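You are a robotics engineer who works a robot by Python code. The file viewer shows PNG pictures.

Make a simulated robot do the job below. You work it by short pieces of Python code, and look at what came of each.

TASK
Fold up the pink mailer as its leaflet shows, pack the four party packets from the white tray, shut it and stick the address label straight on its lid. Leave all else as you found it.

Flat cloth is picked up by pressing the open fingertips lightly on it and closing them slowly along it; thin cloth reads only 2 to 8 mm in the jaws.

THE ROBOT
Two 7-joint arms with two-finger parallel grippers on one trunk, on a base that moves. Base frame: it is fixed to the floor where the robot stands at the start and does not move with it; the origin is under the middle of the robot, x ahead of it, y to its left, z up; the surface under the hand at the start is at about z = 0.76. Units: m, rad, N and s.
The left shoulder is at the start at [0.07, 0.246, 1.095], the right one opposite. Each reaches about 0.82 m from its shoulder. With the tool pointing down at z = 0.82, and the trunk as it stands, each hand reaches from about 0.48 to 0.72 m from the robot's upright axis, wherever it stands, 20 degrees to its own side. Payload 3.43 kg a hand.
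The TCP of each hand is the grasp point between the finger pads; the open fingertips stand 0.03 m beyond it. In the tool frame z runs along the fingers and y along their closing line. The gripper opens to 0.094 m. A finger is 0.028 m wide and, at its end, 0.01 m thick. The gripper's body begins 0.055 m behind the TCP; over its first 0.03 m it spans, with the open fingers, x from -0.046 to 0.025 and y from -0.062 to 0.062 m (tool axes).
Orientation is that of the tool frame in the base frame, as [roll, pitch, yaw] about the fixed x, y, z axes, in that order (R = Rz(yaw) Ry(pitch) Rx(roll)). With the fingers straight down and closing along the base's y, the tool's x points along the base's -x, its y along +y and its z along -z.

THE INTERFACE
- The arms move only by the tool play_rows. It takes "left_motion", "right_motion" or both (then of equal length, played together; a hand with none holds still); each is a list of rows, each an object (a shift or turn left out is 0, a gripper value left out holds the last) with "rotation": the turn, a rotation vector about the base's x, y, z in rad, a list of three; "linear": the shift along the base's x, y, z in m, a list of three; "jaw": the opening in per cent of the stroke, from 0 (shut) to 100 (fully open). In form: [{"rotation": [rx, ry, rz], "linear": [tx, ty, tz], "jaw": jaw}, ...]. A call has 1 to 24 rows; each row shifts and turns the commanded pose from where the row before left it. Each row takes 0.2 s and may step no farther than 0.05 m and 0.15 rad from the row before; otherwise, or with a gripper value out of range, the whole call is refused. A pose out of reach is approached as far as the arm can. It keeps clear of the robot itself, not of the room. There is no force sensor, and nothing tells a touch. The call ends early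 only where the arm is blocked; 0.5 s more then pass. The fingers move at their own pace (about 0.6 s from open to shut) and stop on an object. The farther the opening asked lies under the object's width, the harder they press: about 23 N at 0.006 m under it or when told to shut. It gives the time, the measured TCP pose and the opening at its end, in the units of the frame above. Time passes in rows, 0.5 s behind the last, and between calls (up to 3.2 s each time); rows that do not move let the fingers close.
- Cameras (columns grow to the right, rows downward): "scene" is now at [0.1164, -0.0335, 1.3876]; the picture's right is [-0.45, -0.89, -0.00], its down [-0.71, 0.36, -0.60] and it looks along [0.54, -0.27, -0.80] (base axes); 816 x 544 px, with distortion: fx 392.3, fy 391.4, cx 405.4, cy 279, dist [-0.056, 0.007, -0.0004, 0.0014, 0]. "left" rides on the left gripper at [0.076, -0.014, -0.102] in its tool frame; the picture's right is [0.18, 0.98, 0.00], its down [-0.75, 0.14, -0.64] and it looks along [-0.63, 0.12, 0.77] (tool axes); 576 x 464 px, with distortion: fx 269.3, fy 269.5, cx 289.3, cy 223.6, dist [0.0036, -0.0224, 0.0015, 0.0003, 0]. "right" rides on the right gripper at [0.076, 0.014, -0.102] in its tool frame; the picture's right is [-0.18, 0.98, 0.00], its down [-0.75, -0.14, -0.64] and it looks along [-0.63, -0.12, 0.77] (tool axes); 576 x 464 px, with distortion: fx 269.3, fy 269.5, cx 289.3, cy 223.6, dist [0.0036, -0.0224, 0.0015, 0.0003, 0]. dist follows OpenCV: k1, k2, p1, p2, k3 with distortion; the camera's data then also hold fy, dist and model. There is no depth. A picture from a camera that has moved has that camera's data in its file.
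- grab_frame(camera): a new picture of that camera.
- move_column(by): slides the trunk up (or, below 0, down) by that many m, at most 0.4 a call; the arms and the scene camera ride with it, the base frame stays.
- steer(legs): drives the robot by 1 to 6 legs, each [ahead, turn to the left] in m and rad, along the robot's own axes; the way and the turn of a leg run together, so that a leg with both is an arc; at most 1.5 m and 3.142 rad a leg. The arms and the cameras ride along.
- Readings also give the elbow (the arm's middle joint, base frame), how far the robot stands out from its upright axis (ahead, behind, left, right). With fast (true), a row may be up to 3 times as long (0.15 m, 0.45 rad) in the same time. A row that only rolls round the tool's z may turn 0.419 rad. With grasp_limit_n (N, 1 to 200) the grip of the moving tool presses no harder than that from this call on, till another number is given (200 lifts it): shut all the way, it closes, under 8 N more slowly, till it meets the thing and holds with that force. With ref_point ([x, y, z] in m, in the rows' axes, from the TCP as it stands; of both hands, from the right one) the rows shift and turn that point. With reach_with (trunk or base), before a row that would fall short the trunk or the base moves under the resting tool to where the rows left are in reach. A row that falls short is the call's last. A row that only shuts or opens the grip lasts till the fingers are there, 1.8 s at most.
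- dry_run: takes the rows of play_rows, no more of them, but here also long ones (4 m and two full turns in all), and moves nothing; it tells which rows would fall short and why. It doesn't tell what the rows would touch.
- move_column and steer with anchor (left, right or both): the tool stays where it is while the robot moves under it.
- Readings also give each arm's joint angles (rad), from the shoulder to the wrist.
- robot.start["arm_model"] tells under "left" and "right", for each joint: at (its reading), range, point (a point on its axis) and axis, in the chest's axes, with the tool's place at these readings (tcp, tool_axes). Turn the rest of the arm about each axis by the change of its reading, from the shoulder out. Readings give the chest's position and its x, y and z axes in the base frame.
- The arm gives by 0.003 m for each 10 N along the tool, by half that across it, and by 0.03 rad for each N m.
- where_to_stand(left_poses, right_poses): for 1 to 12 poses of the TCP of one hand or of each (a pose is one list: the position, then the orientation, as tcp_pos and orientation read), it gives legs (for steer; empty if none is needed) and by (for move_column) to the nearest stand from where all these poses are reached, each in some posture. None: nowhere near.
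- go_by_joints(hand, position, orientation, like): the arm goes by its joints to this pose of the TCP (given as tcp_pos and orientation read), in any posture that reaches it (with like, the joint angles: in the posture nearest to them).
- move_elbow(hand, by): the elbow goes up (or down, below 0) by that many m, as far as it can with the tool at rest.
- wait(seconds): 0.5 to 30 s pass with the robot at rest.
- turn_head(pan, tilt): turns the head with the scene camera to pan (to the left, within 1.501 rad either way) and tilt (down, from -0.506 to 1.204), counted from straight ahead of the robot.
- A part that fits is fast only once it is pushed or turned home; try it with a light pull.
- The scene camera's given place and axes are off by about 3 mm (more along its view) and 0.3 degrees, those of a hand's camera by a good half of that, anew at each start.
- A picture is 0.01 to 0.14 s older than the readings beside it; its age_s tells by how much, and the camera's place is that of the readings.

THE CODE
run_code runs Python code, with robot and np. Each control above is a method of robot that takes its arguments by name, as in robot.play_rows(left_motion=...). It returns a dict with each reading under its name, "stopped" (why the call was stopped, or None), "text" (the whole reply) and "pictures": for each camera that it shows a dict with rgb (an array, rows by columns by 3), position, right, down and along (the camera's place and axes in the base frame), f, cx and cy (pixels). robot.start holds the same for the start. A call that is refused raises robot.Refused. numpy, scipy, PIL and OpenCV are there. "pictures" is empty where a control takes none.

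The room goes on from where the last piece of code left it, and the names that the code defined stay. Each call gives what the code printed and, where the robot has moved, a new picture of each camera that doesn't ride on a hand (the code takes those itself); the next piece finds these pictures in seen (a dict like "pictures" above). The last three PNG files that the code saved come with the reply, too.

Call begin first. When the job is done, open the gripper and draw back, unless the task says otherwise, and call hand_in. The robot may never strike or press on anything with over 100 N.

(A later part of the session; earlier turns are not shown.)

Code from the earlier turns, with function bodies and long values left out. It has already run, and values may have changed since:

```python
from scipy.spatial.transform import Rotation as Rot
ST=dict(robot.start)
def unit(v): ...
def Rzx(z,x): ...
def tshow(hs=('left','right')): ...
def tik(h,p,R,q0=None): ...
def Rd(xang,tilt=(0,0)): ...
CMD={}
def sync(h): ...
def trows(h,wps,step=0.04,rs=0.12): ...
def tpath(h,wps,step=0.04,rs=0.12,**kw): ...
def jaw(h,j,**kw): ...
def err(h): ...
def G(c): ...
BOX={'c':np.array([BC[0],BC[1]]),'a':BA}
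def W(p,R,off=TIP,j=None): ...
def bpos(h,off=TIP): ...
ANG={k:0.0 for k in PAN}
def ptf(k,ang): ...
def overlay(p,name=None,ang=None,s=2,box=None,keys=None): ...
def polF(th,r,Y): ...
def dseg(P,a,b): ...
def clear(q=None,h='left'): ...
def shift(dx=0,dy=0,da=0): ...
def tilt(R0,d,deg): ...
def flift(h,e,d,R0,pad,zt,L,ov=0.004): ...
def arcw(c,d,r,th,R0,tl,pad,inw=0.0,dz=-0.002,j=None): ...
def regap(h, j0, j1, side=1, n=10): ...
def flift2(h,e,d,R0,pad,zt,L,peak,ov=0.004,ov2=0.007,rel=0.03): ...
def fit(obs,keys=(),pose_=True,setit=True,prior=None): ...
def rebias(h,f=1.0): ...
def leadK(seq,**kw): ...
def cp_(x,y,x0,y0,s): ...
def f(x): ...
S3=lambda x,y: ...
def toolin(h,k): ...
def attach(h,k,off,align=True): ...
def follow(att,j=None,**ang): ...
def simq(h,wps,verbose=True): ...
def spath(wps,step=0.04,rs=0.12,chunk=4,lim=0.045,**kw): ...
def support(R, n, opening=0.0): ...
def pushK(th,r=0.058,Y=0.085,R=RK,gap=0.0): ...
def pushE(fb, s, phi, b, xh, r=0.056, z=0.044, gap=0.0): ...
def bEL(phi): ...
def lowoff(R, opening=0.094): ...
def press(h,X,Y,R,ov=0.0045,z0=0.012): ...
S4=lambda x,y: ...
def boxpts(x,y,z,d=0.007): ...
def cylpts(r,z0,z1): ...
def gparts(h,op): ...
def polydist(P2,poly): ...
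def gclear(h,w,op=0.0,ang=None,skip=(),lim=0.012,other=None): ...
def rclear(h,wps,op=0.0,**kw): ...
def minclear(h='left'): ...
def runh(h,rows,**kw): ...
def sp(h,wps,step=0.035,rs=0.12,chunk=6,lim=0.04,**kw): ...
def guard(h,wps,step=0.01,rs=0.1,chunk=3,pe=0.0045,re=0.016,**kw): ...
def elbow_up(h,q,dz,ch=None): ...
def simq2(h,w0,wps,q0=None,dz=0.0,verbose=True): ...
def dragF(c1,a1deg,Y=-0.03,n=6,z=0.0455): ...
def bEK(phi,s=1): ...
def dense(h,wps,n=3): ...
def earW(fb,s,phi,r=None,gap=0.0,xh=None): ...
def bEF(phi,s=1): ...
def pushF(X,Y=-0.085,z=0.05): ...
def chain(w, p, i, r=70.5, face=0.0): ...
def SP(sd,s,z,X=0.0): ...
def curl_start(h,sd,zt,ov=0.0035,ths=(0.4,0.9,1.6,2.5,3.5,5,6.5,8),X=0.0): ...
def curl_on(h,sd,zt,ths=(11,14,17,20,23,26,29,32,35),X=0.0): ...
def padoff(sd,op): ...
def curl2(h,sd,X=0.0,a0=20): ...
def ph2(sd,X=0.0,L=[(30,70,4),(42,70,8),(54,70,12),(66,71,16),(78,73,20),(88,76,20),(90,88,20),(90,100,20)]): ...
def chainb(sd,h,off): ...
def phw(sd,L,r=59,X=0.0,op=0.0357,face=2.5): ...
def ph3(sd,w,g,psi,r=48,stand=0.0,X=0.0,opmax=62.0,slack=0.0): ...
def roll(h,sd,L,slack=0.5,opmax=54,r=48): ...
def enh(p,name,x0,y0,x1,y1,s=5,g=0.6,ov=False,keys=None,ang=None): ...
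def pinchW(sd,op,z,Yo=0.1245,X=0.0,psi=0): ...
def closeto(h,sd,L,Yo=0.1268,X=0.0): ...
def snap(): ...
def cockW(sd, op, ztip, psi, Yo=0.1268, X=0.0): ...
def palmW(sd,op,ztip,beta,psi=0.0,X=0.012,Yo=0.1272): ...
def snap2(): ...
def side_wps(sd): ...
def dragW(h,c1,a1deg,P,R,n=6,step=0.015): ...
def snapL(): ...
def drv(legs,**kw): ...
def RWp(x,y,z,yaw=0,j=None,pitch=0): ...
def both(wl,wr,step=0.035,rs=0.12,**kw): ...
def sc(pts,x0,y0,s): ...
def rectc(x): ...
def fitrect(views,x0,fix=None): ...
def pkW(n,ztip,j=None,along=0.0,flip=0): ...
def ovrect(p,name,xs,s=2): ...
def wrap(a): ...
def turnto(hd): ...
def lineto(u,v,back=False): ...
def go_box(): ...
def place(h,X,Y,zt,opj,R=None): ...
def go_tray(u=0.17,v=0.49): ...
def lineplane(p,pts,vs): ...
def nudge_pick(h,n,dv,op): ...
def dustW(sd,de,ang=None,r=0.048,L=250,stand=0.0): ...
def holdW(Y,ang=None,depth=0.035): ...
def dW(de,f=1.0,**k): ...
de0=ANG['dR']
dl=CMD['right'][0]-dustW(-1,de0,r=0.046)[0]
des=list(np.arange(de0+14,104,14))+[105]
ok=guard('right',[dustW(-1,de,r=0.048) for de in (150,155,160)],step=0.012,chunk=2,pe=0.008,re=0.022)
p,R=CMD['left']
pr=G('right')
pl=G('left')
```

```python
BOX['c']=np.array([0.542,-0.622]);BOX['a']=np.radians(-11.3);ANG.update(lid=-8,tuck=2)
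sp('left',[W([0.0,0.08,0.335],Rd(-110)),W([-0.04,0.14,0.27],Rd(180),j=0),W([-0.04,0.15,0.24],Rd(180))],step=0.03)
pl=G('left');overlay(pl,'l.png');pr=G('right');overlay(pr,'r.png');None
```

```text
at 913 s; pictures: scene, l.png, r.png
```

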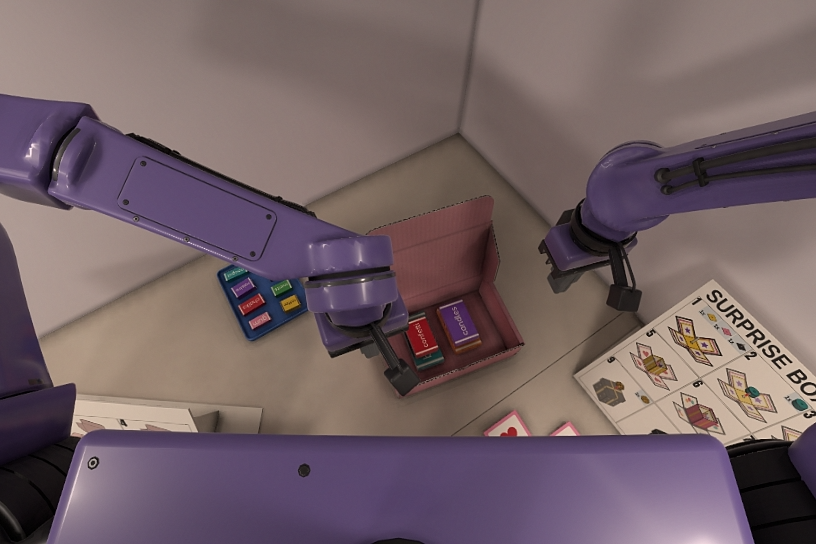

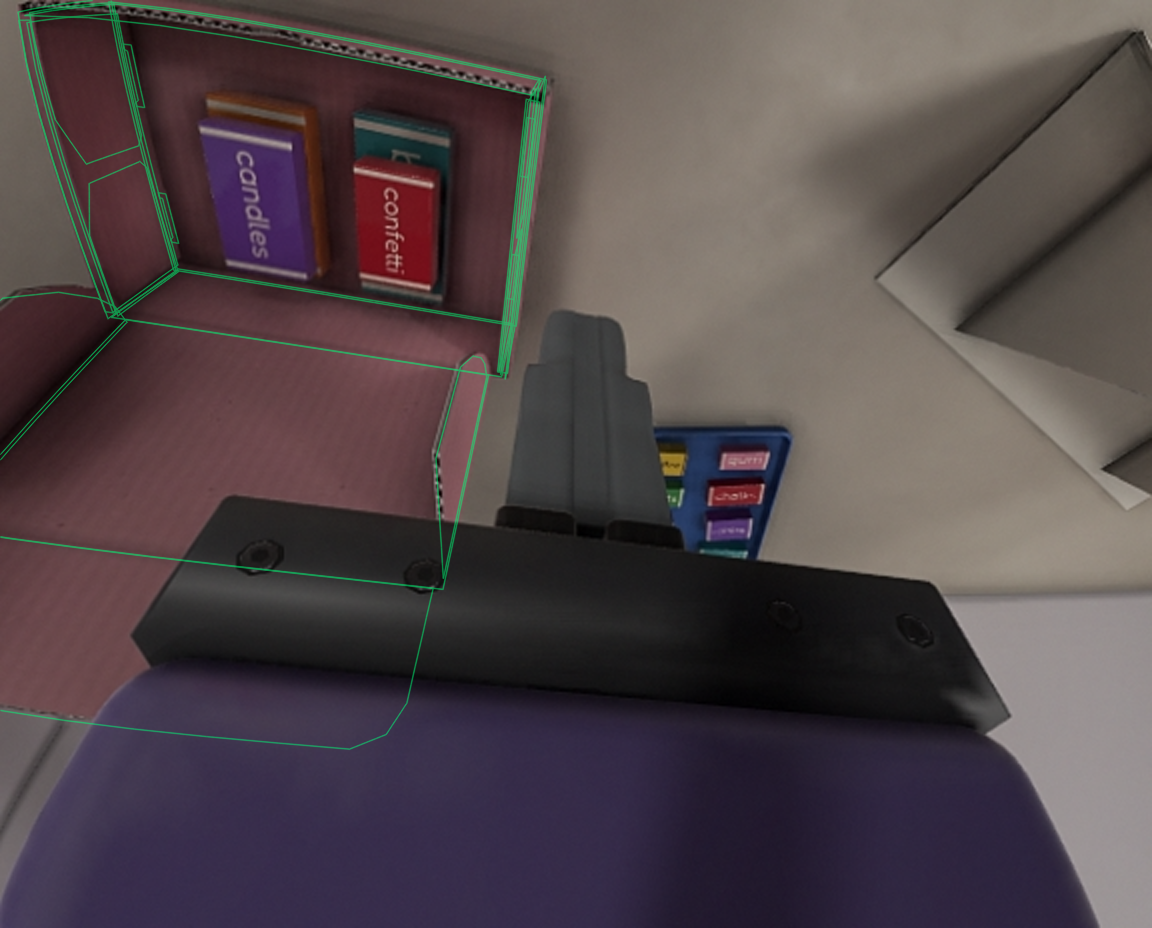

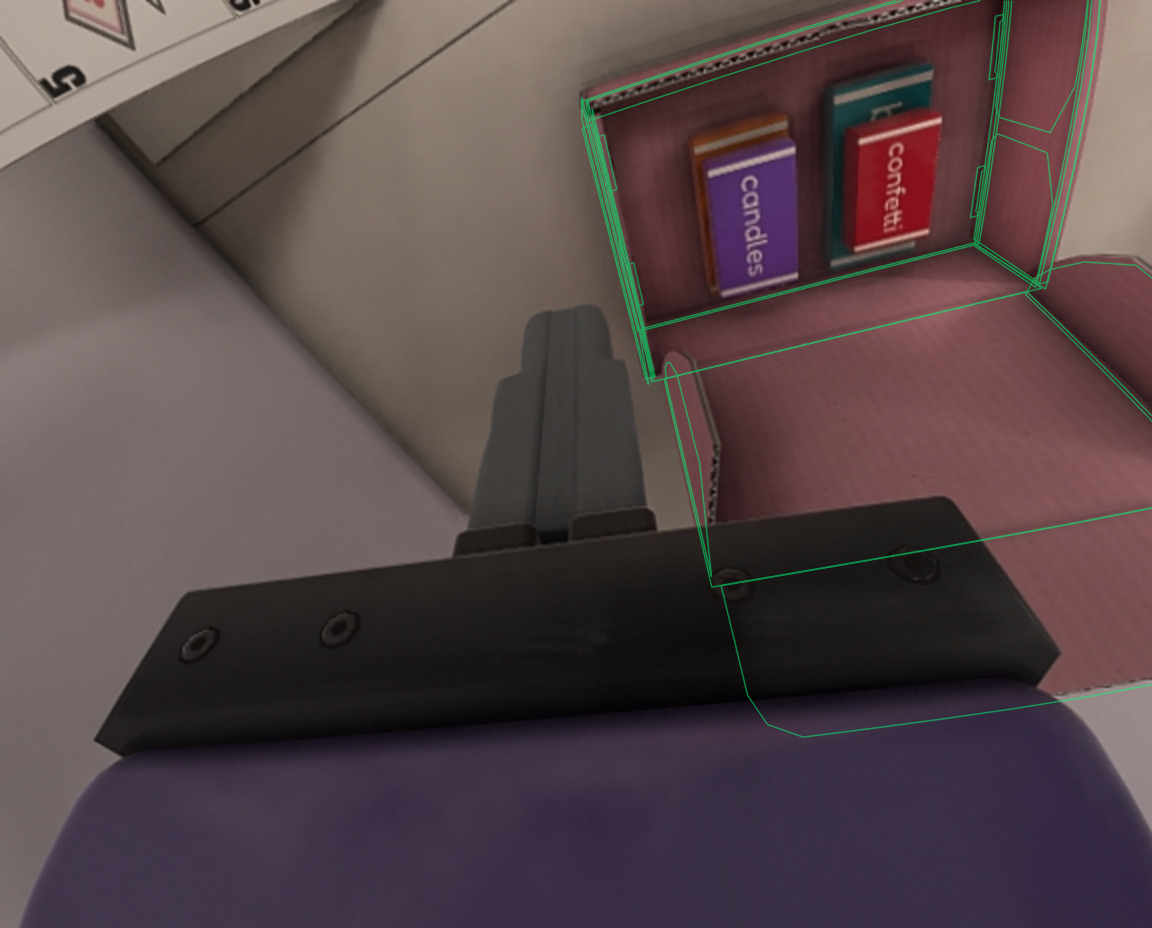

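```python
oL=[(pl,'sL',(-81,196.5),(551,91),2,-2),(pl,'sL',(81,196.5),(508,378),2,-2),(pl,'dL',(278,175.5),(435,453),2,-1),(pl,'dL',(220,175.5),(458,363),2,-1),(pl,'base',(78.5,-115),(178,270),2,0),(pl,'tuck',3,(40,713),2,-1)]
oR=[(pr,'sR',(-81,-196.5),(580,107),2,-2),(pr,'sR',(81,-196.5),(645,375),2,-2),(pr,'dR',(278,-175.5),(716,446),2,-1),(pr,'dR',(220,-175.5),(696,364),2,-1),(pr,'base',(78.5,115),(978,245),2,0),(pr,'dL',(220,175.5),(1140,255),2,-1),(pr,'tuck',3,(1100,687),2,-1)]
fit(oL,keys=('lid','dL'),setit=False);fit(oR,keys=('lid','dR'),setit=False);fit(oL+oR,keys=('lid','tuck','dL','dR'))
def tuckP(lid,tau,Y=-0.03,depth=0.032,xs=-1):
    A={**ANG,'lid':lid,'tuck':tau};R,t=ptf('tuck',A);P=R@np.array([0.374-depth,Y,-0.001])+t
    return W(P,Rzx(-R[:,0],[0,xs,0]))
hold=W([-0.04,0.1205,0.03],Rd(180))
wps=[W([-0.03,-0.08,0.33],Rd(-90)),tuckP(-8,0,depth=-0.03),tuckP(-8,0)]+[tuckP(l,t) for l,t in[(-8,30),(-10,60),(-12,80),(-14,98)]]+[tuckP(-10,62),tuckP(-10,62,depth=-0.03)]
simq('right',wps)
for l,t in[(-8,30),(-10,60),(-12,80),(-14,98)]: print(t,gclear('right',tuckP(l,t),0.006,ang=dict(lid=l,tuck=t),skip=('tuck',),other=(hold,0.013),lim=0.02))
print(gclear('left',hold,0.013,skip=('sL','pL','iL','eFL','eKL'),lim=0.03))
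```

```text
box [ 0.5406 -0.6215] -11.9 d [-1.4  0.5 -0.6] {'lid': np.float64(-7.2), 'dL': np.float64(97.5)} res [-3.6  1.1 -0.8  0.5 -0.5 -0.2  0.5  0.1  4.1 -3.2  0.2]
box [ 0.5402 -0.6182] -12.0 d [-1.8  3.8 -0.7] {'lid': np.float64(-6.7), 'dR': np.float64(101.6)} res [ 2.2  0.5  1.6  2.5  1.2  0.1 -1.3 -1.7 -6.4 -2.4  3.   0.3  0.5]
box [ 0.5398 -0.6191] -11.96 d [-2.2  2.9 -0.7] {'lid': np.float64(-7.1), 'tuck': np.float64(2.6), 'dL': np.float64(98.1), 'dR': np.float64(102.4)} res [-0.7  0.   1.5 -0.2  1.2 -1.2  2.2 -0.9  6.4 -4.5 -0.6  1.   0.7  0.6  2.6  1.3  1.  -1.3 -1.1 -7.6 -2.4 -1.5  2.1  0.6]
[ 0.494 -0.691  1.123] [ 2.68  0.73  0.68  2.31 -0.59 -1.33 -0.48] e 0.0002 clr 0.267 wrist [0.49, -0.69, 1.31] elb [0.21, -0.82, 1.44]
[ 0.656 -0.674  1.113] [ 2.26  0.22  0.85  1.55 -0.28 -1.55 -0.59] e 0.0 clr 0.333 wrist [0.68, -0.68, 1.3] elb [0.38, -0.77, 1.41]
[ 0.646 -0.672  1.051] [ 2.17  0.22  0.81  1.61 -0.41 -1.39 -0.61] e 0.0 clr 0.324 wrist [0.68, -0.68, 1.24] elb [0.39, -0.77, 1.39]
[ 0.612 -0.665  1.048] [ 2.5   0.29  0.62  2.18 -1.24 -0.63 -0.23] e 0.0001 clr 0.289 wrist [0.55, -0.65, 1.23] elb [0.33, -0.76, 1.46]
[ 0.592 -0.661  1.028] [ 2.32  0.42  0.58  2.47 -2.48 -1.04  0.94] e 0.0 clr 0.242 wrist [0.45, -0.63, 1.15] elb [0.33, -0.81, 1.41]
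[ 0.586 -0.659  1.009] [ 2.01  0.47  0.53  2.47 -2.81 -1.57  1.24] e 0.0 clr 0.215 wrist [0.41, -0.62, 1.08] elb [0.35, -0.84, 1.33]
[ 0.586 -0.66   0.99 ] [ 1.82  0.28  0.42  2.33 -2.84 -2.06  1.64] e 0.0002 clr 0.194 wrist [0.4, -0.62, 1.01] elb [0.4, -0.81, 1.29]
[ 0.59  -0.66   1.027] [ 2.45  0.16  0.47  2.48 -2.61 -1.01  1.3 ] e 0.0 clr 0.239 wrist [0.45, -0.63, 1.15] elb [0.36, -0.74, 1.45]
[ 0.543 -0.65   1.066] [ 2.74  0.26  0.47  2.49 -2.55 -0.94  1.26] e 0.1326 clr 0.267 wrist [0.46, -0.65, 1.22] elb [0.29, -0.73, 1.5]
30 {}
60 {}
80 {}
98 {}
{'f+:F': 26, 'f-:F': 25, 'body:dL': 21, 'wrist:dL': 29}
at 913 s; pictures: none, as the robot has not moved
```

```python
wps=[W([-0.02,0.08,0.33],Rd(-120)),tuckP(-7,2,Y=0,depth=-0.03),tuckP(-7,2,Y=0)]+[tuckP(l,t,Y=0) for l,t in[(-7,30),(-7,55),(-7,75),(-7,95)]]+[tuckP(-7,55,Y=0),tuckP(-7,55,Y=0,depth=-0.025)]
simq('left',wps)
r=robot.dry_run(left_motion=trows('left',wps,0.3,0.7));print(r['text'][:500])
def wedge(phi,tau,r1=0.042,op=0.054,Y=0.0,sk=0.0028,maxback=10,stand=0.0):
    f=np.radians(phi);th=np.radians(phi-tau)
    H=np.array([0.0795+0.0735*np.cos(np.radians(ANG['K'])),0.0725]);el=np.array([-np.cos(f),np.sin(f)]);nl=np.array([np.sin(f),np.cos(f)])
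    C=H+0.152*el;et=np.array([-np.cos(th),np.sin(th)]);nt=np.array([np.sin(th),np.cos(th)])
    P1=C+r1*et+sk*nt
    gap=sk-(P1-C)@nl;be=np.degrees(np.arcsin(min(1,gap/op)));inc=min(phi-be,maxback);a=np.radians(inc)
    n=np.array([np.cos(a),-np.sin(a)]);P1=P1+nt*(stand+max(0,0.008*(n@nt)))
    R=Rzx([-np.sin(a),0,-np.cos(a)],[0,-1,0]);s=np.sign(R.apply([0,1,0])[0])
    return W([P1[0],Y,P1[1]],R,np.array([0,-s*op/2,0.03])),inc,P1,P1+op*n
Rbk=Rzx(unit(np.array([-0.36,-0.1,-1.])),[0,-1,0])
def backW(gap=0.0,z=0.05,Y=0.0): return W([0.0805+0.001+0.002+gap,Y,z],Rbk,support(Rbk,np.array([-1.,0,0]))*[0,1,1])
CL=[(97,50),(88,58),(79,66),(70,74),(60,83),(50,91),(42,97),(35,101),(29,104),(24,104),(20,103)]
for ph,ta in CL:
    w,inc,P1,P2=wedge(ph,ta);print(ph,ta,round(inc),(P1*1000).round(),(P2*1000).round(),gclear('right',w,0.054,ang=dict(lid=180-ANG['K']-ph,tuck=ta),skip=('tuck','lid'),other=(backW(),0) if ph<75 else None,lim=0.015))
simq('right',[W([0,-0.05,0.32],Rd(-90))]+[wedge(*c)[0] for c in CL[::2]])
print(gclear('left',backW(),0,ang=dict(lid=180-ANG['K']-70,tuck=74),lim=0.03));simq('left',[W([0.1,0.2,0.15],Rd(-90)),backW(0.02,z=0.1),backW()])
```

```text
[ 0.537 -0.537  1.123] [ 2.04  0.36  1.42  2.12  1.47  1.64 -0.54] e 0.0 clr 0.183 wrist [0.54, -0.54, 1.31] elb [0.72, -0.26, 1.37]
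[ 0.653 -0.643  1.114] [ 1.93  0.19  1.32  1.48  1.52  1.72 -0.53] e 0.0 clr 0.18 wrist [0.67, -0.65, 1.3] elb [0.72, -0.32, 1.34]
[ 0.646 -0.642  1.052] [ 1.82  0.19  1.28  1.51  1.47  1.6  -0.45] e 0.0 clr 0.175 wrist [0.67, -0.65, 1.24] elb [0.72, -0.32, 1.31]
[ 0.615 -0.635  1.048] [2.   0.05 1.17 1.8  1.12 1.54 0.05] e 0.0 clr 0.182 wrist [0.55, -0.62, 1.22] elb [0.69, -0.35, 1.36]
[ 0.592 -0.63   1.031] [ 2.13 -0.26  1.04  1.87  0.85  1.69  0.38] e 0.0 clr 0.183 wrist [0.46, -0.6, 1.16] elb [0.62, -0.4, 1.38]
[ 0.579 -0.627  1.012] [ 1.86 -0.38  0.99  1.8   0.19  2.31  0.17] e 0.0016 clr 0.179 wrist [0.41, -0.59, 1.09] elb [0.61, -0.44, 1.3]
[ 0.574 -0.626  0.989] [ 1.7  -0.38  0.77  1.65 -0.43  2.84 -0.21] e 0.0894 clr 0.169 wrist [0.46, -0.59, 1.01] elb [0.62, -0.44, 1.26]
[ 0.592 -0.63   1.031] [ 1.45 -0.01  1.41  1.87 -0.29  2.57 -0.44] e 0.0 clr 0.142 wrist [0.46, -0.6, 1.16] elb [0.7, -0.37, 1.21]
[ 0.551 -0.621  1.07 ] [ 1.58 -0.1   1.44  1.92 -0.23  2.72 -0.46] e 0.0 clr 0.16 wrist [0.41, -0.59, 1.2] elb [0.68, -0.39, 1.24]
left hand would fall short: row 8 (row 8: joint 2, 6 at its end (1 is at the shoulder); short by 0.01 m and 0.14 rad; another posture of the arm reaches the last pose; with reach_with the robot looks for a place from which the rows are in reach)
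97 50 10 [ 76. 259.] [129. 250.] {}
88 58 10 [ 42. 250.] [ 95. 241.] {}
79 66 10 [ 12. 234.] [ 65. 225.] {}
70 74 10 [-13. 215.] [ 40. 206.] {'other': 25}
60 83 5 [-35. 190.] [ 19. 185.] {}
50 91 -6 [-50. 163.] [  3. 169.] {}
42 97 -14 [-59. 141.] [ -6. 155.] {}
35 101 -21 [-63. 122.] [-13. 141.] {}
29 104 -26 [-66. 106.] [-17. 130.] {}
24 104 -31 [-68.  93.] [-22. 121.] {}
20 103 -35 [-70.  83.] [-26. 114.] {'f+:F': 6}
[ 0.529 -0.668  1.113] [ 2.55  0.59  0.79  2.21 -0.6  -1.28 -0.44] e 0.0002 clr 0.291 wrist [0.53, -0.67, 1.3] elb [0.26, -0.81, 1.44]
[ 0.645 -0.641  1.047] [ 2.14  0.18  0.86  1.62 -0.42 -1.4  -0.53] e 0.0 clr 0.324 wrist [0.68, -0.65, 1.23] elb [0.4, -0.77, 1.39]
[ 0.582 -0.628  1.022] [ 2.21  0.26  0.82  1.9  -0.56 -1.23 -0.46] e 0.0 clr 0.316 wrist [0.61, -0.63, 1.21] elb [0.38, -0.78, 1.4]
[ 0.535 -0.618  0.98 ] [ 2.24  0.27  0.72  2.14 -0.84 -0.95 -0.34] e 0.0 clr 0.273 wrist [0.55, -0.62, 1.17] elb [0.37, -0.78, 1.4]
[ 0.501 -0.611  0.94 ] [ 2.34  0.06  0.55  2.42 -1.96 -0.55  0.62] e 0.0002 clr 0.23 wrist [0.46, -0.6, 1.12] elb [0.39, -0.73, 1.43]
[ 0.486 -0.608  0.908] [ 2.06  0.16  0.52  2.49 -2.37 -1.03  1.07] e 0.0 clr 0.204 wrist [0.4, -0.59, 1.08] elb [0.41, -0.77, 1.36]
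[ 0.476 -0.606  0.886] [ 1.86  0.16  0.46  2.48 -2.54 -1.38  1.3 ] e 0.0 clr 0.187 wrist [0.37, -0.58, 1.04] elb [0.42, -0.79, 1.3]
{'f+:K': 1, 'f+:lid': 8, 'f-:K': 10, 'f-:lid': 18, 'body:lid': 4}
[ 0.679 -0.444  0.943] [ 1.75  0.8   1.03  2.17  1.05  1.37 -0.24] e 0.0 clr 0.166 wrist [0.68, -0.44, 1.13] elb [0.76, -0.15, 1.27]
[ 0.66  -0.642  0.888] [ 1.4   0.18  1.27  1.23  1.5   1.39 -0.65] e 0.0 clr 0.129 wrist [0.73, -0.64, 1.07] elb [0.72, -0.32, 1.19]
[ 0.64  -0.637  0.838] [ 1.3   0.14  1.25  1.18  1.48  1.31 -0.61] e 0.0 clr 0.113 wrist [0.71, -0.63, 1.02] elb [0.71, -0.33, 1.16]
at 913 s; pictures: scene
```

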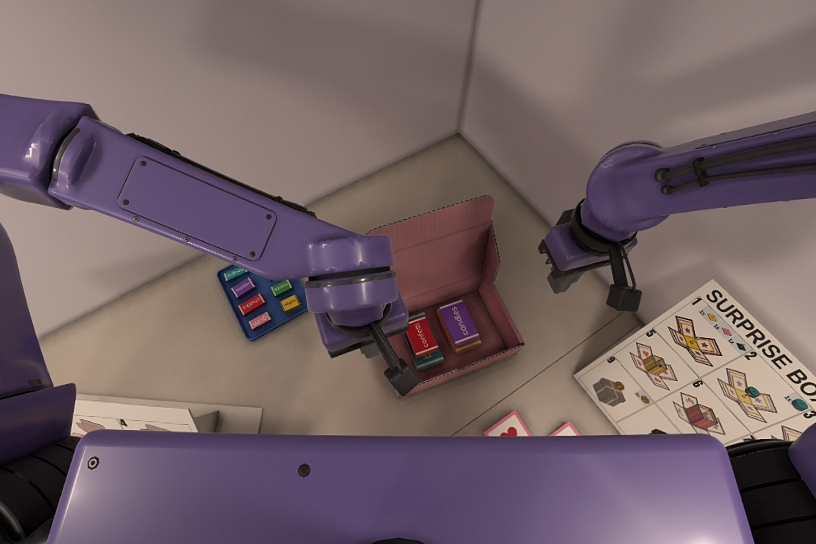

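```python
def simsum(h,wps,q0=None):
    q=np.array(ST[h+'_joint angles']) if q0 is None else q0;p0,R0=CMD[h];rg=np.array(robot.start['arm_model'][h]['range']);em=0;mg=9;cl=9;Q=[]
    for w in wps:
        n=max(1,int(np.ceil(max(np.linalg.norm(w[0]-p0)/0.02,(w[1]*R0.inv()).magnitude()/0.1))));rv=(w[1]*R0.inv()).as_rotvec()
        for i in range(1,n+1): q,e=tik(h,p0+(w[0]-p0)*i/n,Rot.from_rotvec(rv*i/n)*R0,q);em=max(em,e)
        p0,R0=w[0],w[1];c=clear(q,h);cl=min(cl,c['up'],c['fore'],c['hand'],c['cam']);Q.append(q)
    Q=np.array(Q);return dict(e=round(em,4),cl=float(cl),qmin=Q.min(0).round(2).tolist(),qmax=Q.max(0).round(2).tolist())
Rbk=Rzx(unit(np.array([-0.42,-0.3,-1.])),[0,-1,0])
c0,a00=BOX['c'].copy(),BOX['a']
for c,a in [((0.60,-0.61),-12),((0.60,-0.61),-25),((0.62,-0.60),-5),((0.585,-0.62),-20)]:
    BOX['c']=np.array(c);BOX['a']=np.radians(a);print(c,a)
    print(' pre',simsum('right',[W([-0.03,-0.08,0.33],Rd(-90)),tuckP(-7,0,Y=0,depth=-0.025),tuckP(-7,0,Y=0)]+[tuckP(-7,t,Y=0) for t in (30,55,75,95,55)]+[tuckP(-7,55,Y=0,depth=-0.02)]))
    print(' wedge',simsum('right',[W([0,-0.05,0.32],Rd(-90))]+[wedge(*c)[0] for c in CL]))
    print(' back',simsum('left',[W([0.1,0.2,0.15],Rd(-90)),backW(0.02,z=0.1),backW()]),gclear('left',backW(),0,ang=dict(lid=180-ANG['K']-60,tuck=84),lim=0.03,other=(wedge(60,83)[0],0.054)))
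BOX['c'],BOX['a']=c0,a00
```

```text
(0.6, -0.61) -12
 pre {'e': np.float64(0.0002), 'cl': 0.25, 'qmin': [1.77, 0.02, 0.53, 1.25, -2.65, -2.13, -0.57], 'qmax': [2.6, 0.57, 0.92, 2.42, -0.24, -0.66, 1.7]}
 wedge {'e': np.float64(0.0001), 'cl': 0.216, 'qmin': [1.93, -0.04, 0.54, 1.3, -2.45, -1.54, -0.55], 'qmax': [2.4, 0.45, 0.91, 2.33, -0.35, -0.48, 1.22]}
 back {'e': np.float64(0.0), 'cl': 0.107, 'qmin': [1.27, 0.28, 1.0, 1.13, 1.13, 1.21, -0.84], 'qmax': [1.78, 0.86, 1.31, 2.04, 1.65, 1.35, -0.44]} {'f+:K': 0, 'f+:lid': 7, 'f-:K': 9, 'f-:lid': 20, 'body:lid': 16}
(0.6, -0.61) -25
 pre {'e': np.float64(0.0002), 'cl': 0.257, 'qmin': [1.96, -0.38, 0.46, 1.3, -2.14, -2.24, -0.42], 'qmax': [2.59, 0.55, 0.88, 2.38, -0.23, -0.67, 2.17]}
 wedge {'e': np.float64(0.0001), 'cl': 0.24, 'qmin': [2.04, -0.35, 0.56, 1.34, -2.19, -1.49, -0.4], 'qmax': [2.46, 0.44, 0.87, 2.27, -0.34, -0.36, 1.61]}
 back {'e': np.float64(0.0), 'cl': 0.109, 'qmin': [1.27, 0.1, 1.03, 0.88, 1.23, 1.34, -1.18], 'qmax': [1.76, 0.74, 1.28, 1.83, 1.68, 1.47, -0.76]} {'f+:K': 0, 'f+:lid': 7, 'f-:K': 9, 'f-:lid': 20, 'body:lid': 16}
(0.62, -0.6) -5
 pre {'e': np.float64(0.0002), 'cl': 0.259, 'qmin': [1.79, -0.08, 0.53, 1.11, -2.84, -1.95, -0.65], 'qmax': [2.62, 0.51, 0.96, 2.36, -0.23, -0.65, 1.61]}
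 wedge {'e': np.float64(0.0001), 'cl': 0.223, 'qmin': [1.88, -0.07, 0.58, 1.16, -2.52, -1.62, -0.63], 'qmax': [2.33, 0.39, 0.95, 2.28, -0.34, -0.54, 0.96]}
 back {'e': np.float64(0.0), 'cl': 0.107, 'qmin': [1.27, 0.39, 0.98, 1.22, 1.08, 1.14, -0.73], 'qmax': [1.8, 0.96, 1.31, 2.11, 1.66, 1.36, -0.34]} {'f+:K': 0, 'f+:lid': 7, 'f-:K': 9, 'f-:lid': 20, 'body:lid': 16}
(0.585, -0.62) -20
 pre {'e': np.float64(0.0002), 'cl': 0.238, 'qmin': [1.89, -0.2, 0.44, 1.36, -2.32, -2.33, -0.49], 'qmax': [2.7, 0.61, 0.88, 2.46, -0.25, -0.64, 2.11]}
 wedge {'e': np.float64(0.0002), 'cl': 0.216, 'qmin': [1.99, -0.12, 0.53, 1.4, -2.32, -1.48, -0.47], 'qmax': [2.48, 0.49, 0.87, 2.35, -0.36, -0.41, 1.47]}
 back {'e': np.float64(0.0), 'cl': 0.106, 'qmin': [1.26, 0.15, 1.03, 0.99, 1.18, 1.3, -1.01], 'qmax': [1.76, 0.76, 1.31, 1.93, 1.66, 1.39, -0.59]} {'f+:K': 0, 'f+:lid': 7, 'f-:K': 9, 'f-:lid': 20, 'body:lid': 16}
at 913 s; pictures: none, as the robot has not moved
```

```python
sp('left',[W([0.0,0.24,0.20],Rd(180))],step=0.03)
sp('right',[W([-0.07,-0.08,0.17],Rd(-130),j=32),W([-0.0805,-0.03,0.11],Rd(-90)),W([-0.0805,-0.03,0.047],Rd(-90))],step=0.025)
pr=G('right');overlay(pr,'r0.png')
jaw('right',0,grasp_limit_n=15);print(ST['right_opening'],err('right'))
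dragF((0.60,-0.61),-14,n=6,z=0.047);print(err('right'))
jaw('right',32,grasp_limit_n=200)
sp('right',[W([-0.0805,-0.03,0.12],Rd(-90)),W([-0.05,-0.02,0.315],Rd(-90),j=45),W([0.02,0,0.325],Rd(-90)),tuckP(-7,2.5,Y=0,depth=-0.025)],step=0.03)
pr=G('right');overlay(pr,'r.png');pl=G('left');overlay(pl,'l.png');tshow()
```

```text
!! None ['left hand out of reach, approached as far as the arm can: row 3 (row 3: joint 4 at its end (1 is at the shoulder); short by 0.019 m and 0.0 rad)']
Traceback (most recent call last):
  File "code179", line 1, in <module>
    sp('left',[W([0.0,0.24,0.20],Rd(180))],step=0.03)
    ~~^^^^^^^^^^^^^^^^^^^^^^^^^^^^^^^^^^^^^^^^^^^^^^^
  File "code90", line 6, in sp
    runh(h,rows[i:i+chunk],**kw);m=minclear(h)
    ~~~~^^^^^^^^^^^^^^^^^^^^^^^^
  File "code90", line 2, in runh
    def runh(h,rows,**kw): run(*([rows,None] if h=='left' else [None,rows]),**kw)
                           ~~~^^^^^^^^^^^^^^^^^^^^^^^^^^^^^^^^^^^^^^^^^^^^^^^^^^^
  File "code25", line 21, in run
    raise RuntimeError('motion ended early')
RuntimeError: motion ended early
at 914 s; pictures: scene
```

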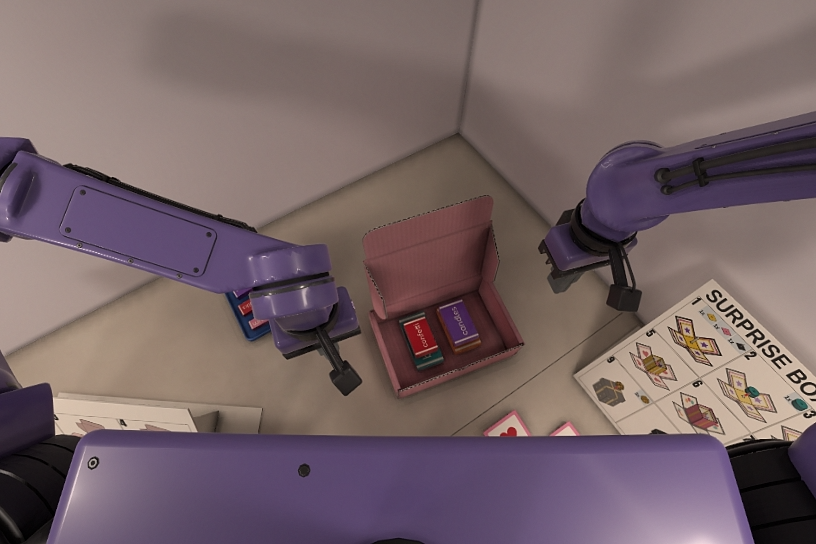

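```python
import inspect
tshow();print(bpos('left').round(3),bpos('right').round(3))
ps=G('scene');overlay(ps,'a.png',s=2)
pr=G('right');overlay(pr,'b.png',s=2)
pl=G('left');overlay(pl,'c.png',s=2)
```

```text
left tcp [ 0.567  -0.4209  1.0081] x [-0.98  0.2   0.  ] z [ 0.  0. -1.] open 0.0001 q [2.02, 0.69, 1.03, 2.51, 1.2, 1.36, -1.43] elb [ 0.75 -0.17  1.33]
right tcp [ 0.4634 -0.7432  1.0441] x [-0.96  0.29  0.  ] z [-0.  0. -1.] open 0.0 q [2.8, 0.42, 0.2, 2.37, -0.6, -0.76, 0.67] elb [ 0.24 -0.76  1.49]
[-0.014  0.2    0.215] [-0.049 -0.137  0.251]
at 914 s; pictures: a.png, b.png, c.png
```

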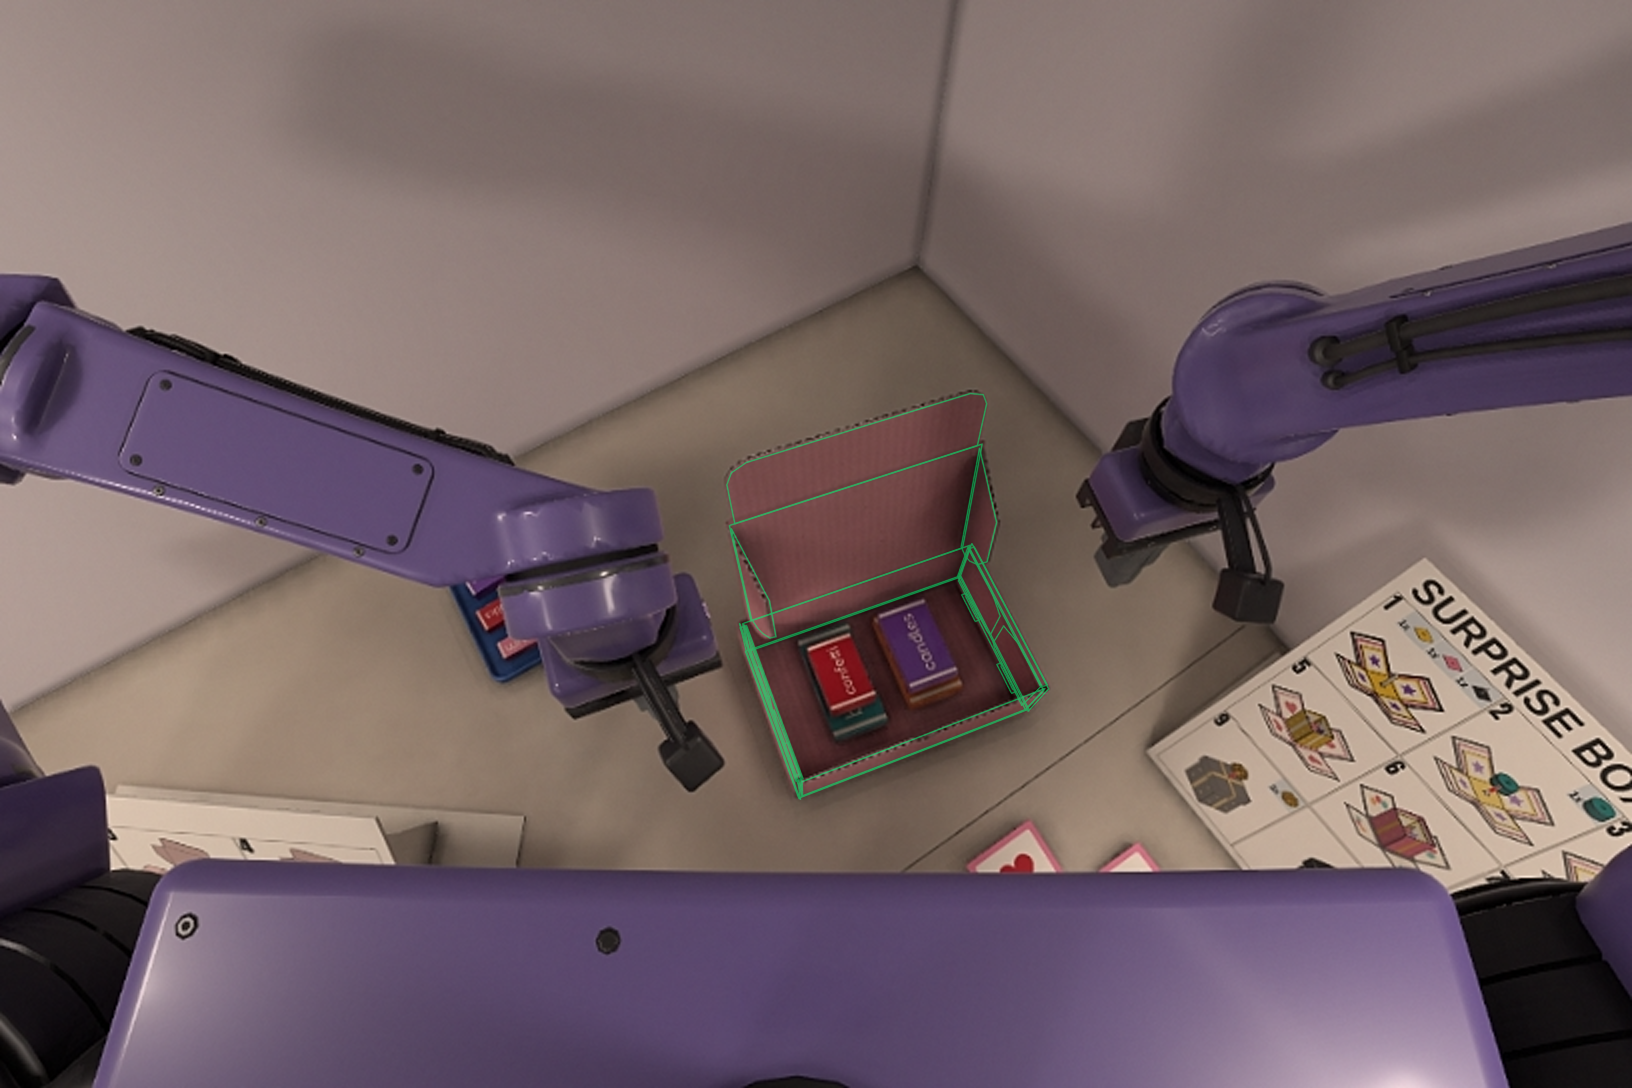

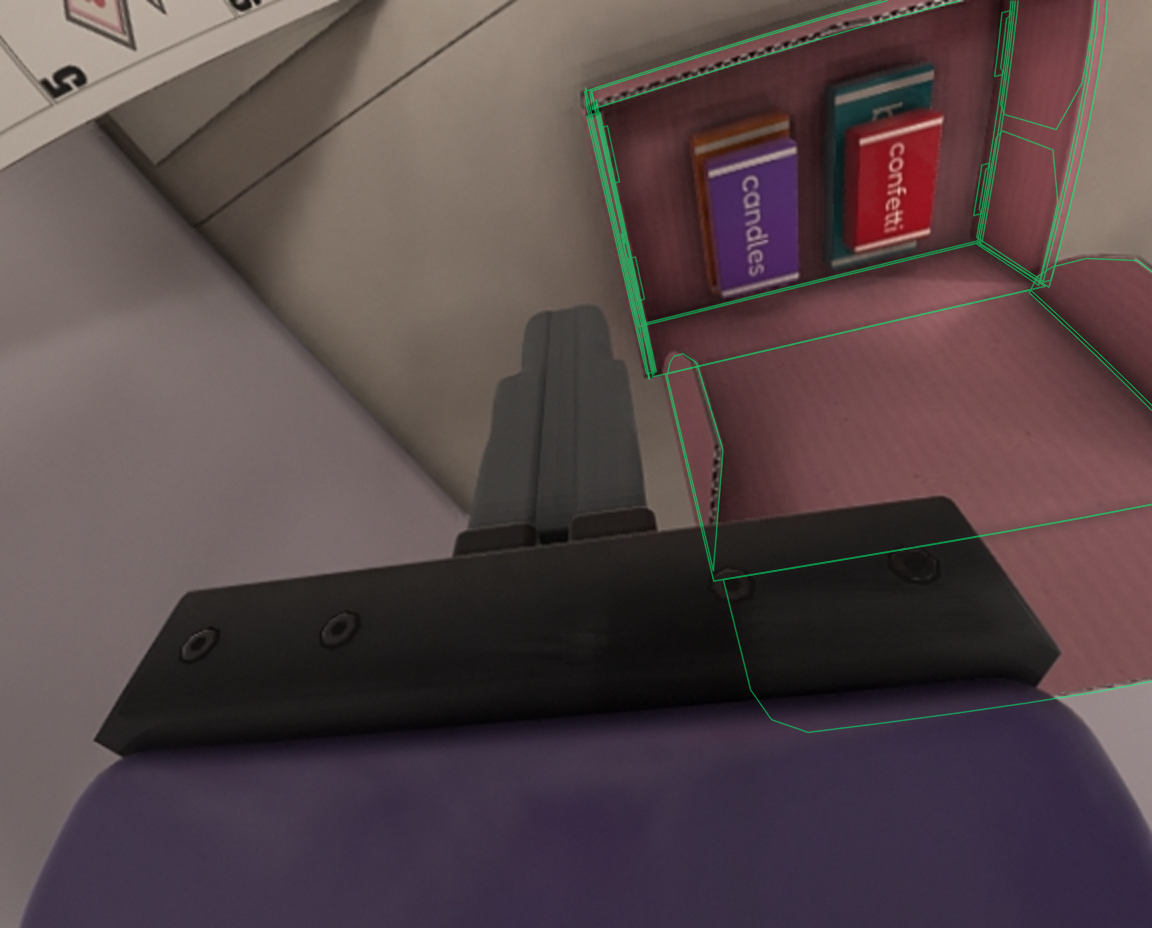

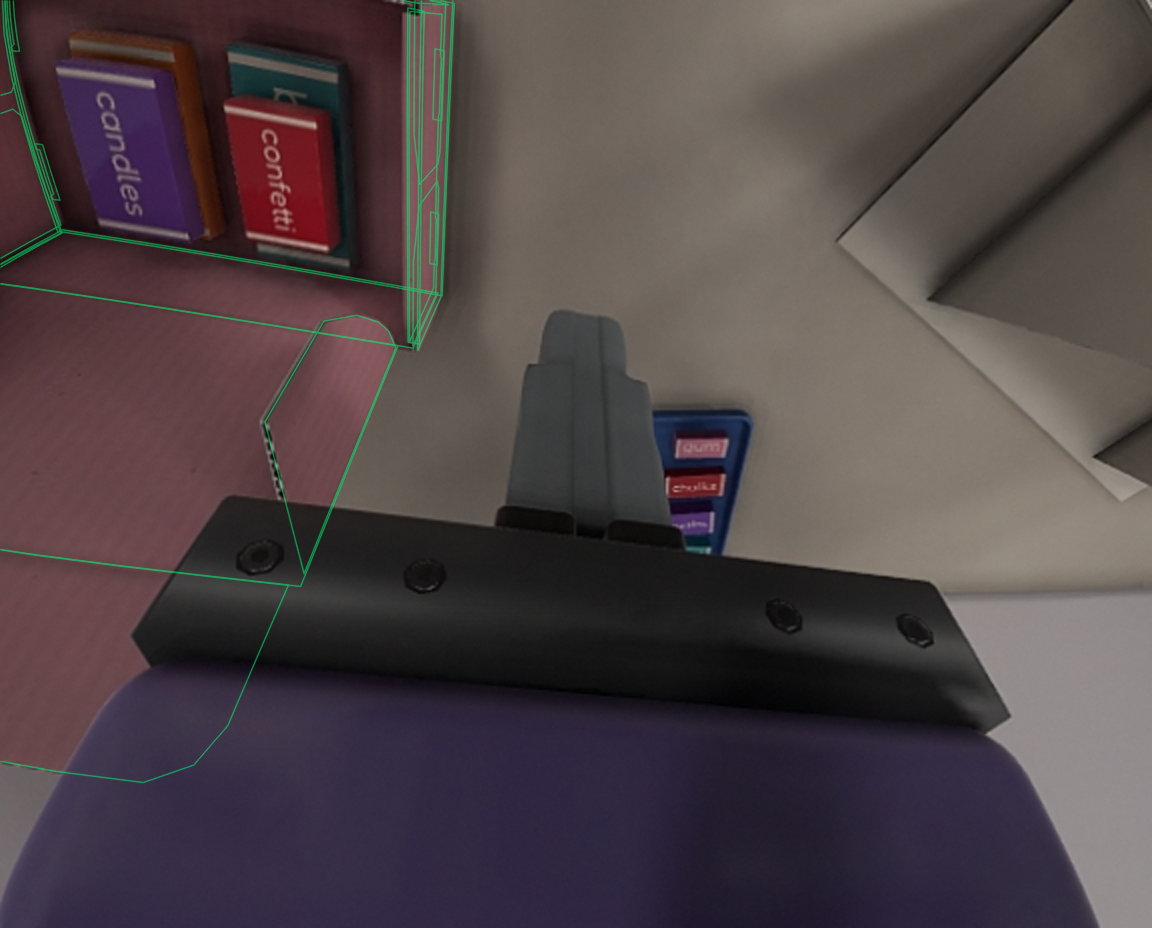

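```python
sync('left');sync('right')
tpath('left',[W([0.07,0.23,0.18],Rd(180))])
tpath('right',[W([-0.07,-0.08,0.17],Rd(-130),j=32),W([-0.0805,-0.03,0.11],Rd(-90),j=32)])
rebias('right',0.5);tshow();print(bpos('right').round(4))
pr=G('right');overlay(pr,'b.png',s=2)
```

```text
left tcp [ 0.6528 -0.4071  0.9727] x [-0.98  0.21 -0.  ] z [ 0.  0. -1.] open 0.0001 q [2.02, 0.85, 0.83, 2.36, 1.15, 1.29, -1.72] elb [ 0.74 -0.12  1.32]
right tcp [ 0.4538 -0.6302  0.9013] x [-0.21 -0.98 -0.  ] z [-0.  0. -1.] open 0.0301 q [2.22, 0.13, 0.45, 2.36, -1.6, -0.51, 0.13] elb [ 0.4  -0.76  1.4 ]
[-0.0819 -0.0287  0.1086]
at 918 s; pictures: scene, b.png
```

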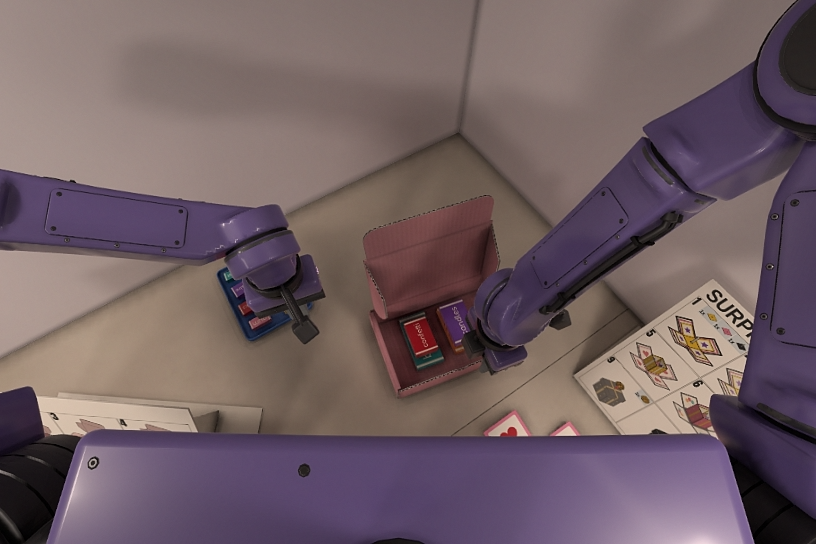

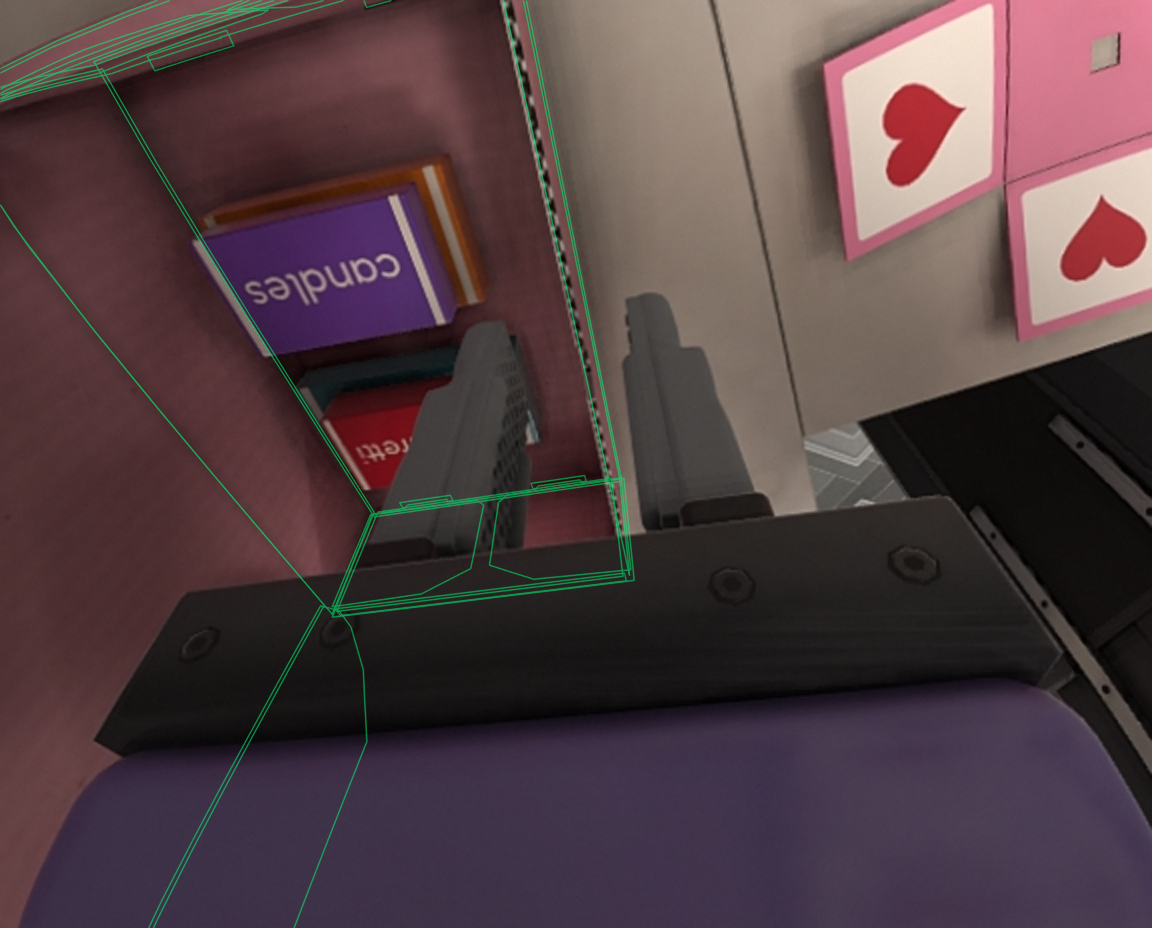

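```python
tpath('right',[W([-0.0800,-0.03,0.047],Rd(-90),j=32)],step=0.02);print(err('right'))
jaw('right',0,grasp_limit_n=15);print(ST['right_opening'],err('right'))
dragF((0.60,-0.61),-14,n=6,z=0.047);print(err('right'))
jaw('right',32,grasp_limit_n=200)
tpath('right',[W([-0.0805,-0.03,0.12],Rd(-90),j=32)],step=0.03)
pr=G('right');overlay(pr,'b.png',s=2)
ps=G('scene');overlay(ps,'a.png',s=3,box=(300,150,600,450))
```

```text
(array([ 0.0014, -0.0021, -0.0035]), array([-0.   ,  0.005, -0.006]))
0.003 (array([ 0.0025, -0.0009, -0.0007]), array([-0.001,  0.001, -0.005]))
(array([ 0.0003, -0.0005, -0.0001]), array([-0.004, -0.003,  0.002]))
at 924 s; pictures: scene, b.png, a.png
```

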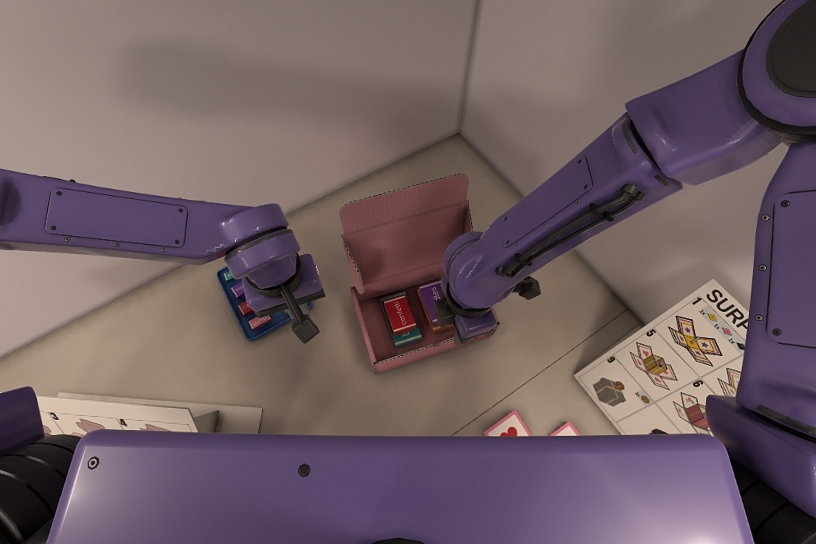

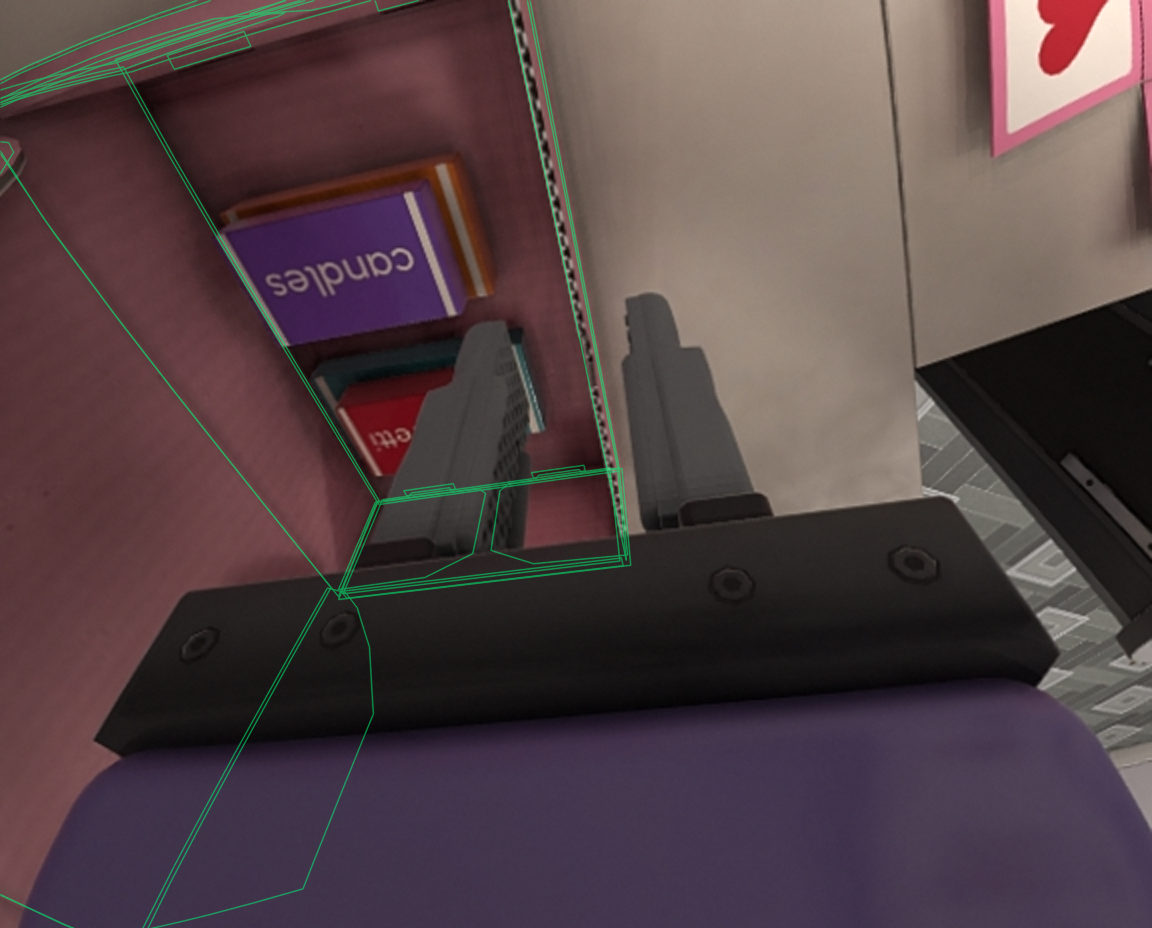

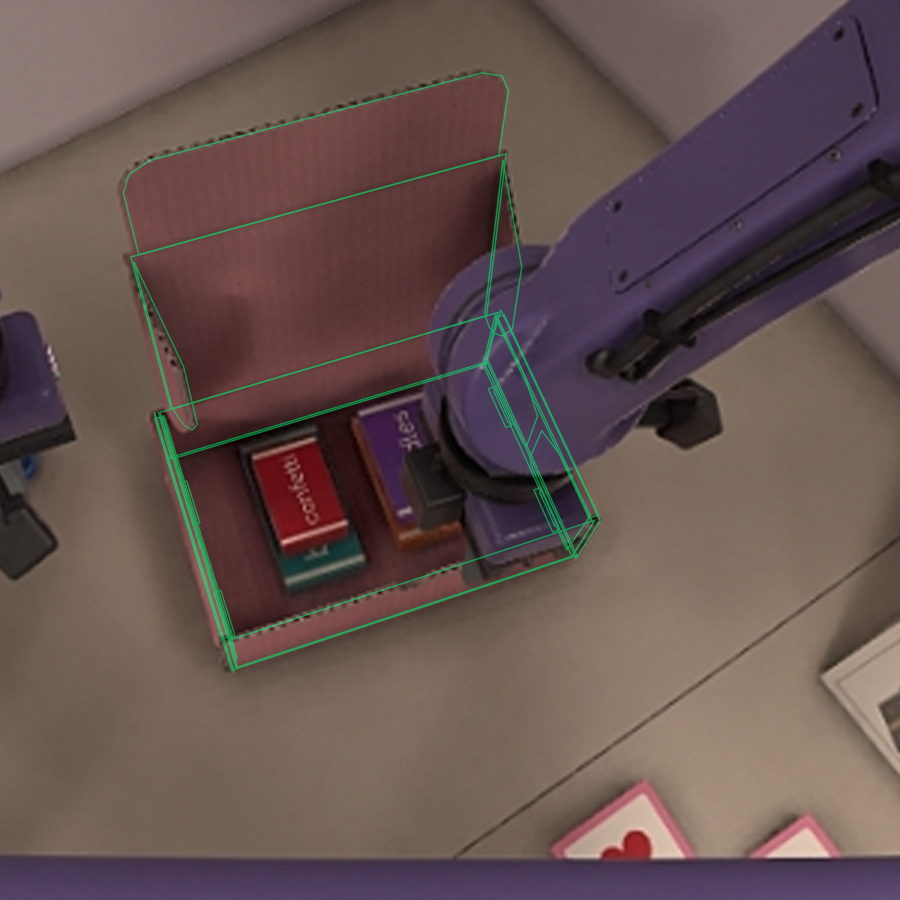

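```python
wps=[W([-0.05,-0.02,0.315],Rd(-90),j=45),W([0.02,0,0.325],Rd(-90),j=45),tuckP(-7,2.5,Y=0,depth=-0.025)]
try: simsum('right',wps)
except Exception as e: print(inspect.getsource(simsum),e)
tpath('right',wps);rebias('right',0.5);tshow(['right']);print(bpos('right').round(4))
pr=G('right');overlay(pr,'b.png',s=2)
pl=G('left');overlay(pl,'c.png',s=2)
```

```text
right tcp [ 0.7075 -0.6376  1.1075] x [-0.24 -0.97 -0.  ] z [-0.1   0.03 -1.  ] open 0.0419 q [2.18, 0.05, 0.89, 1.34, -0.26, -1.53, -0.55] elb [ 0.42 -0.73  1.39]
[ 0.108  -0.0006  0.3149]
at 927 s; pictures: scene, b.png, c.png
```

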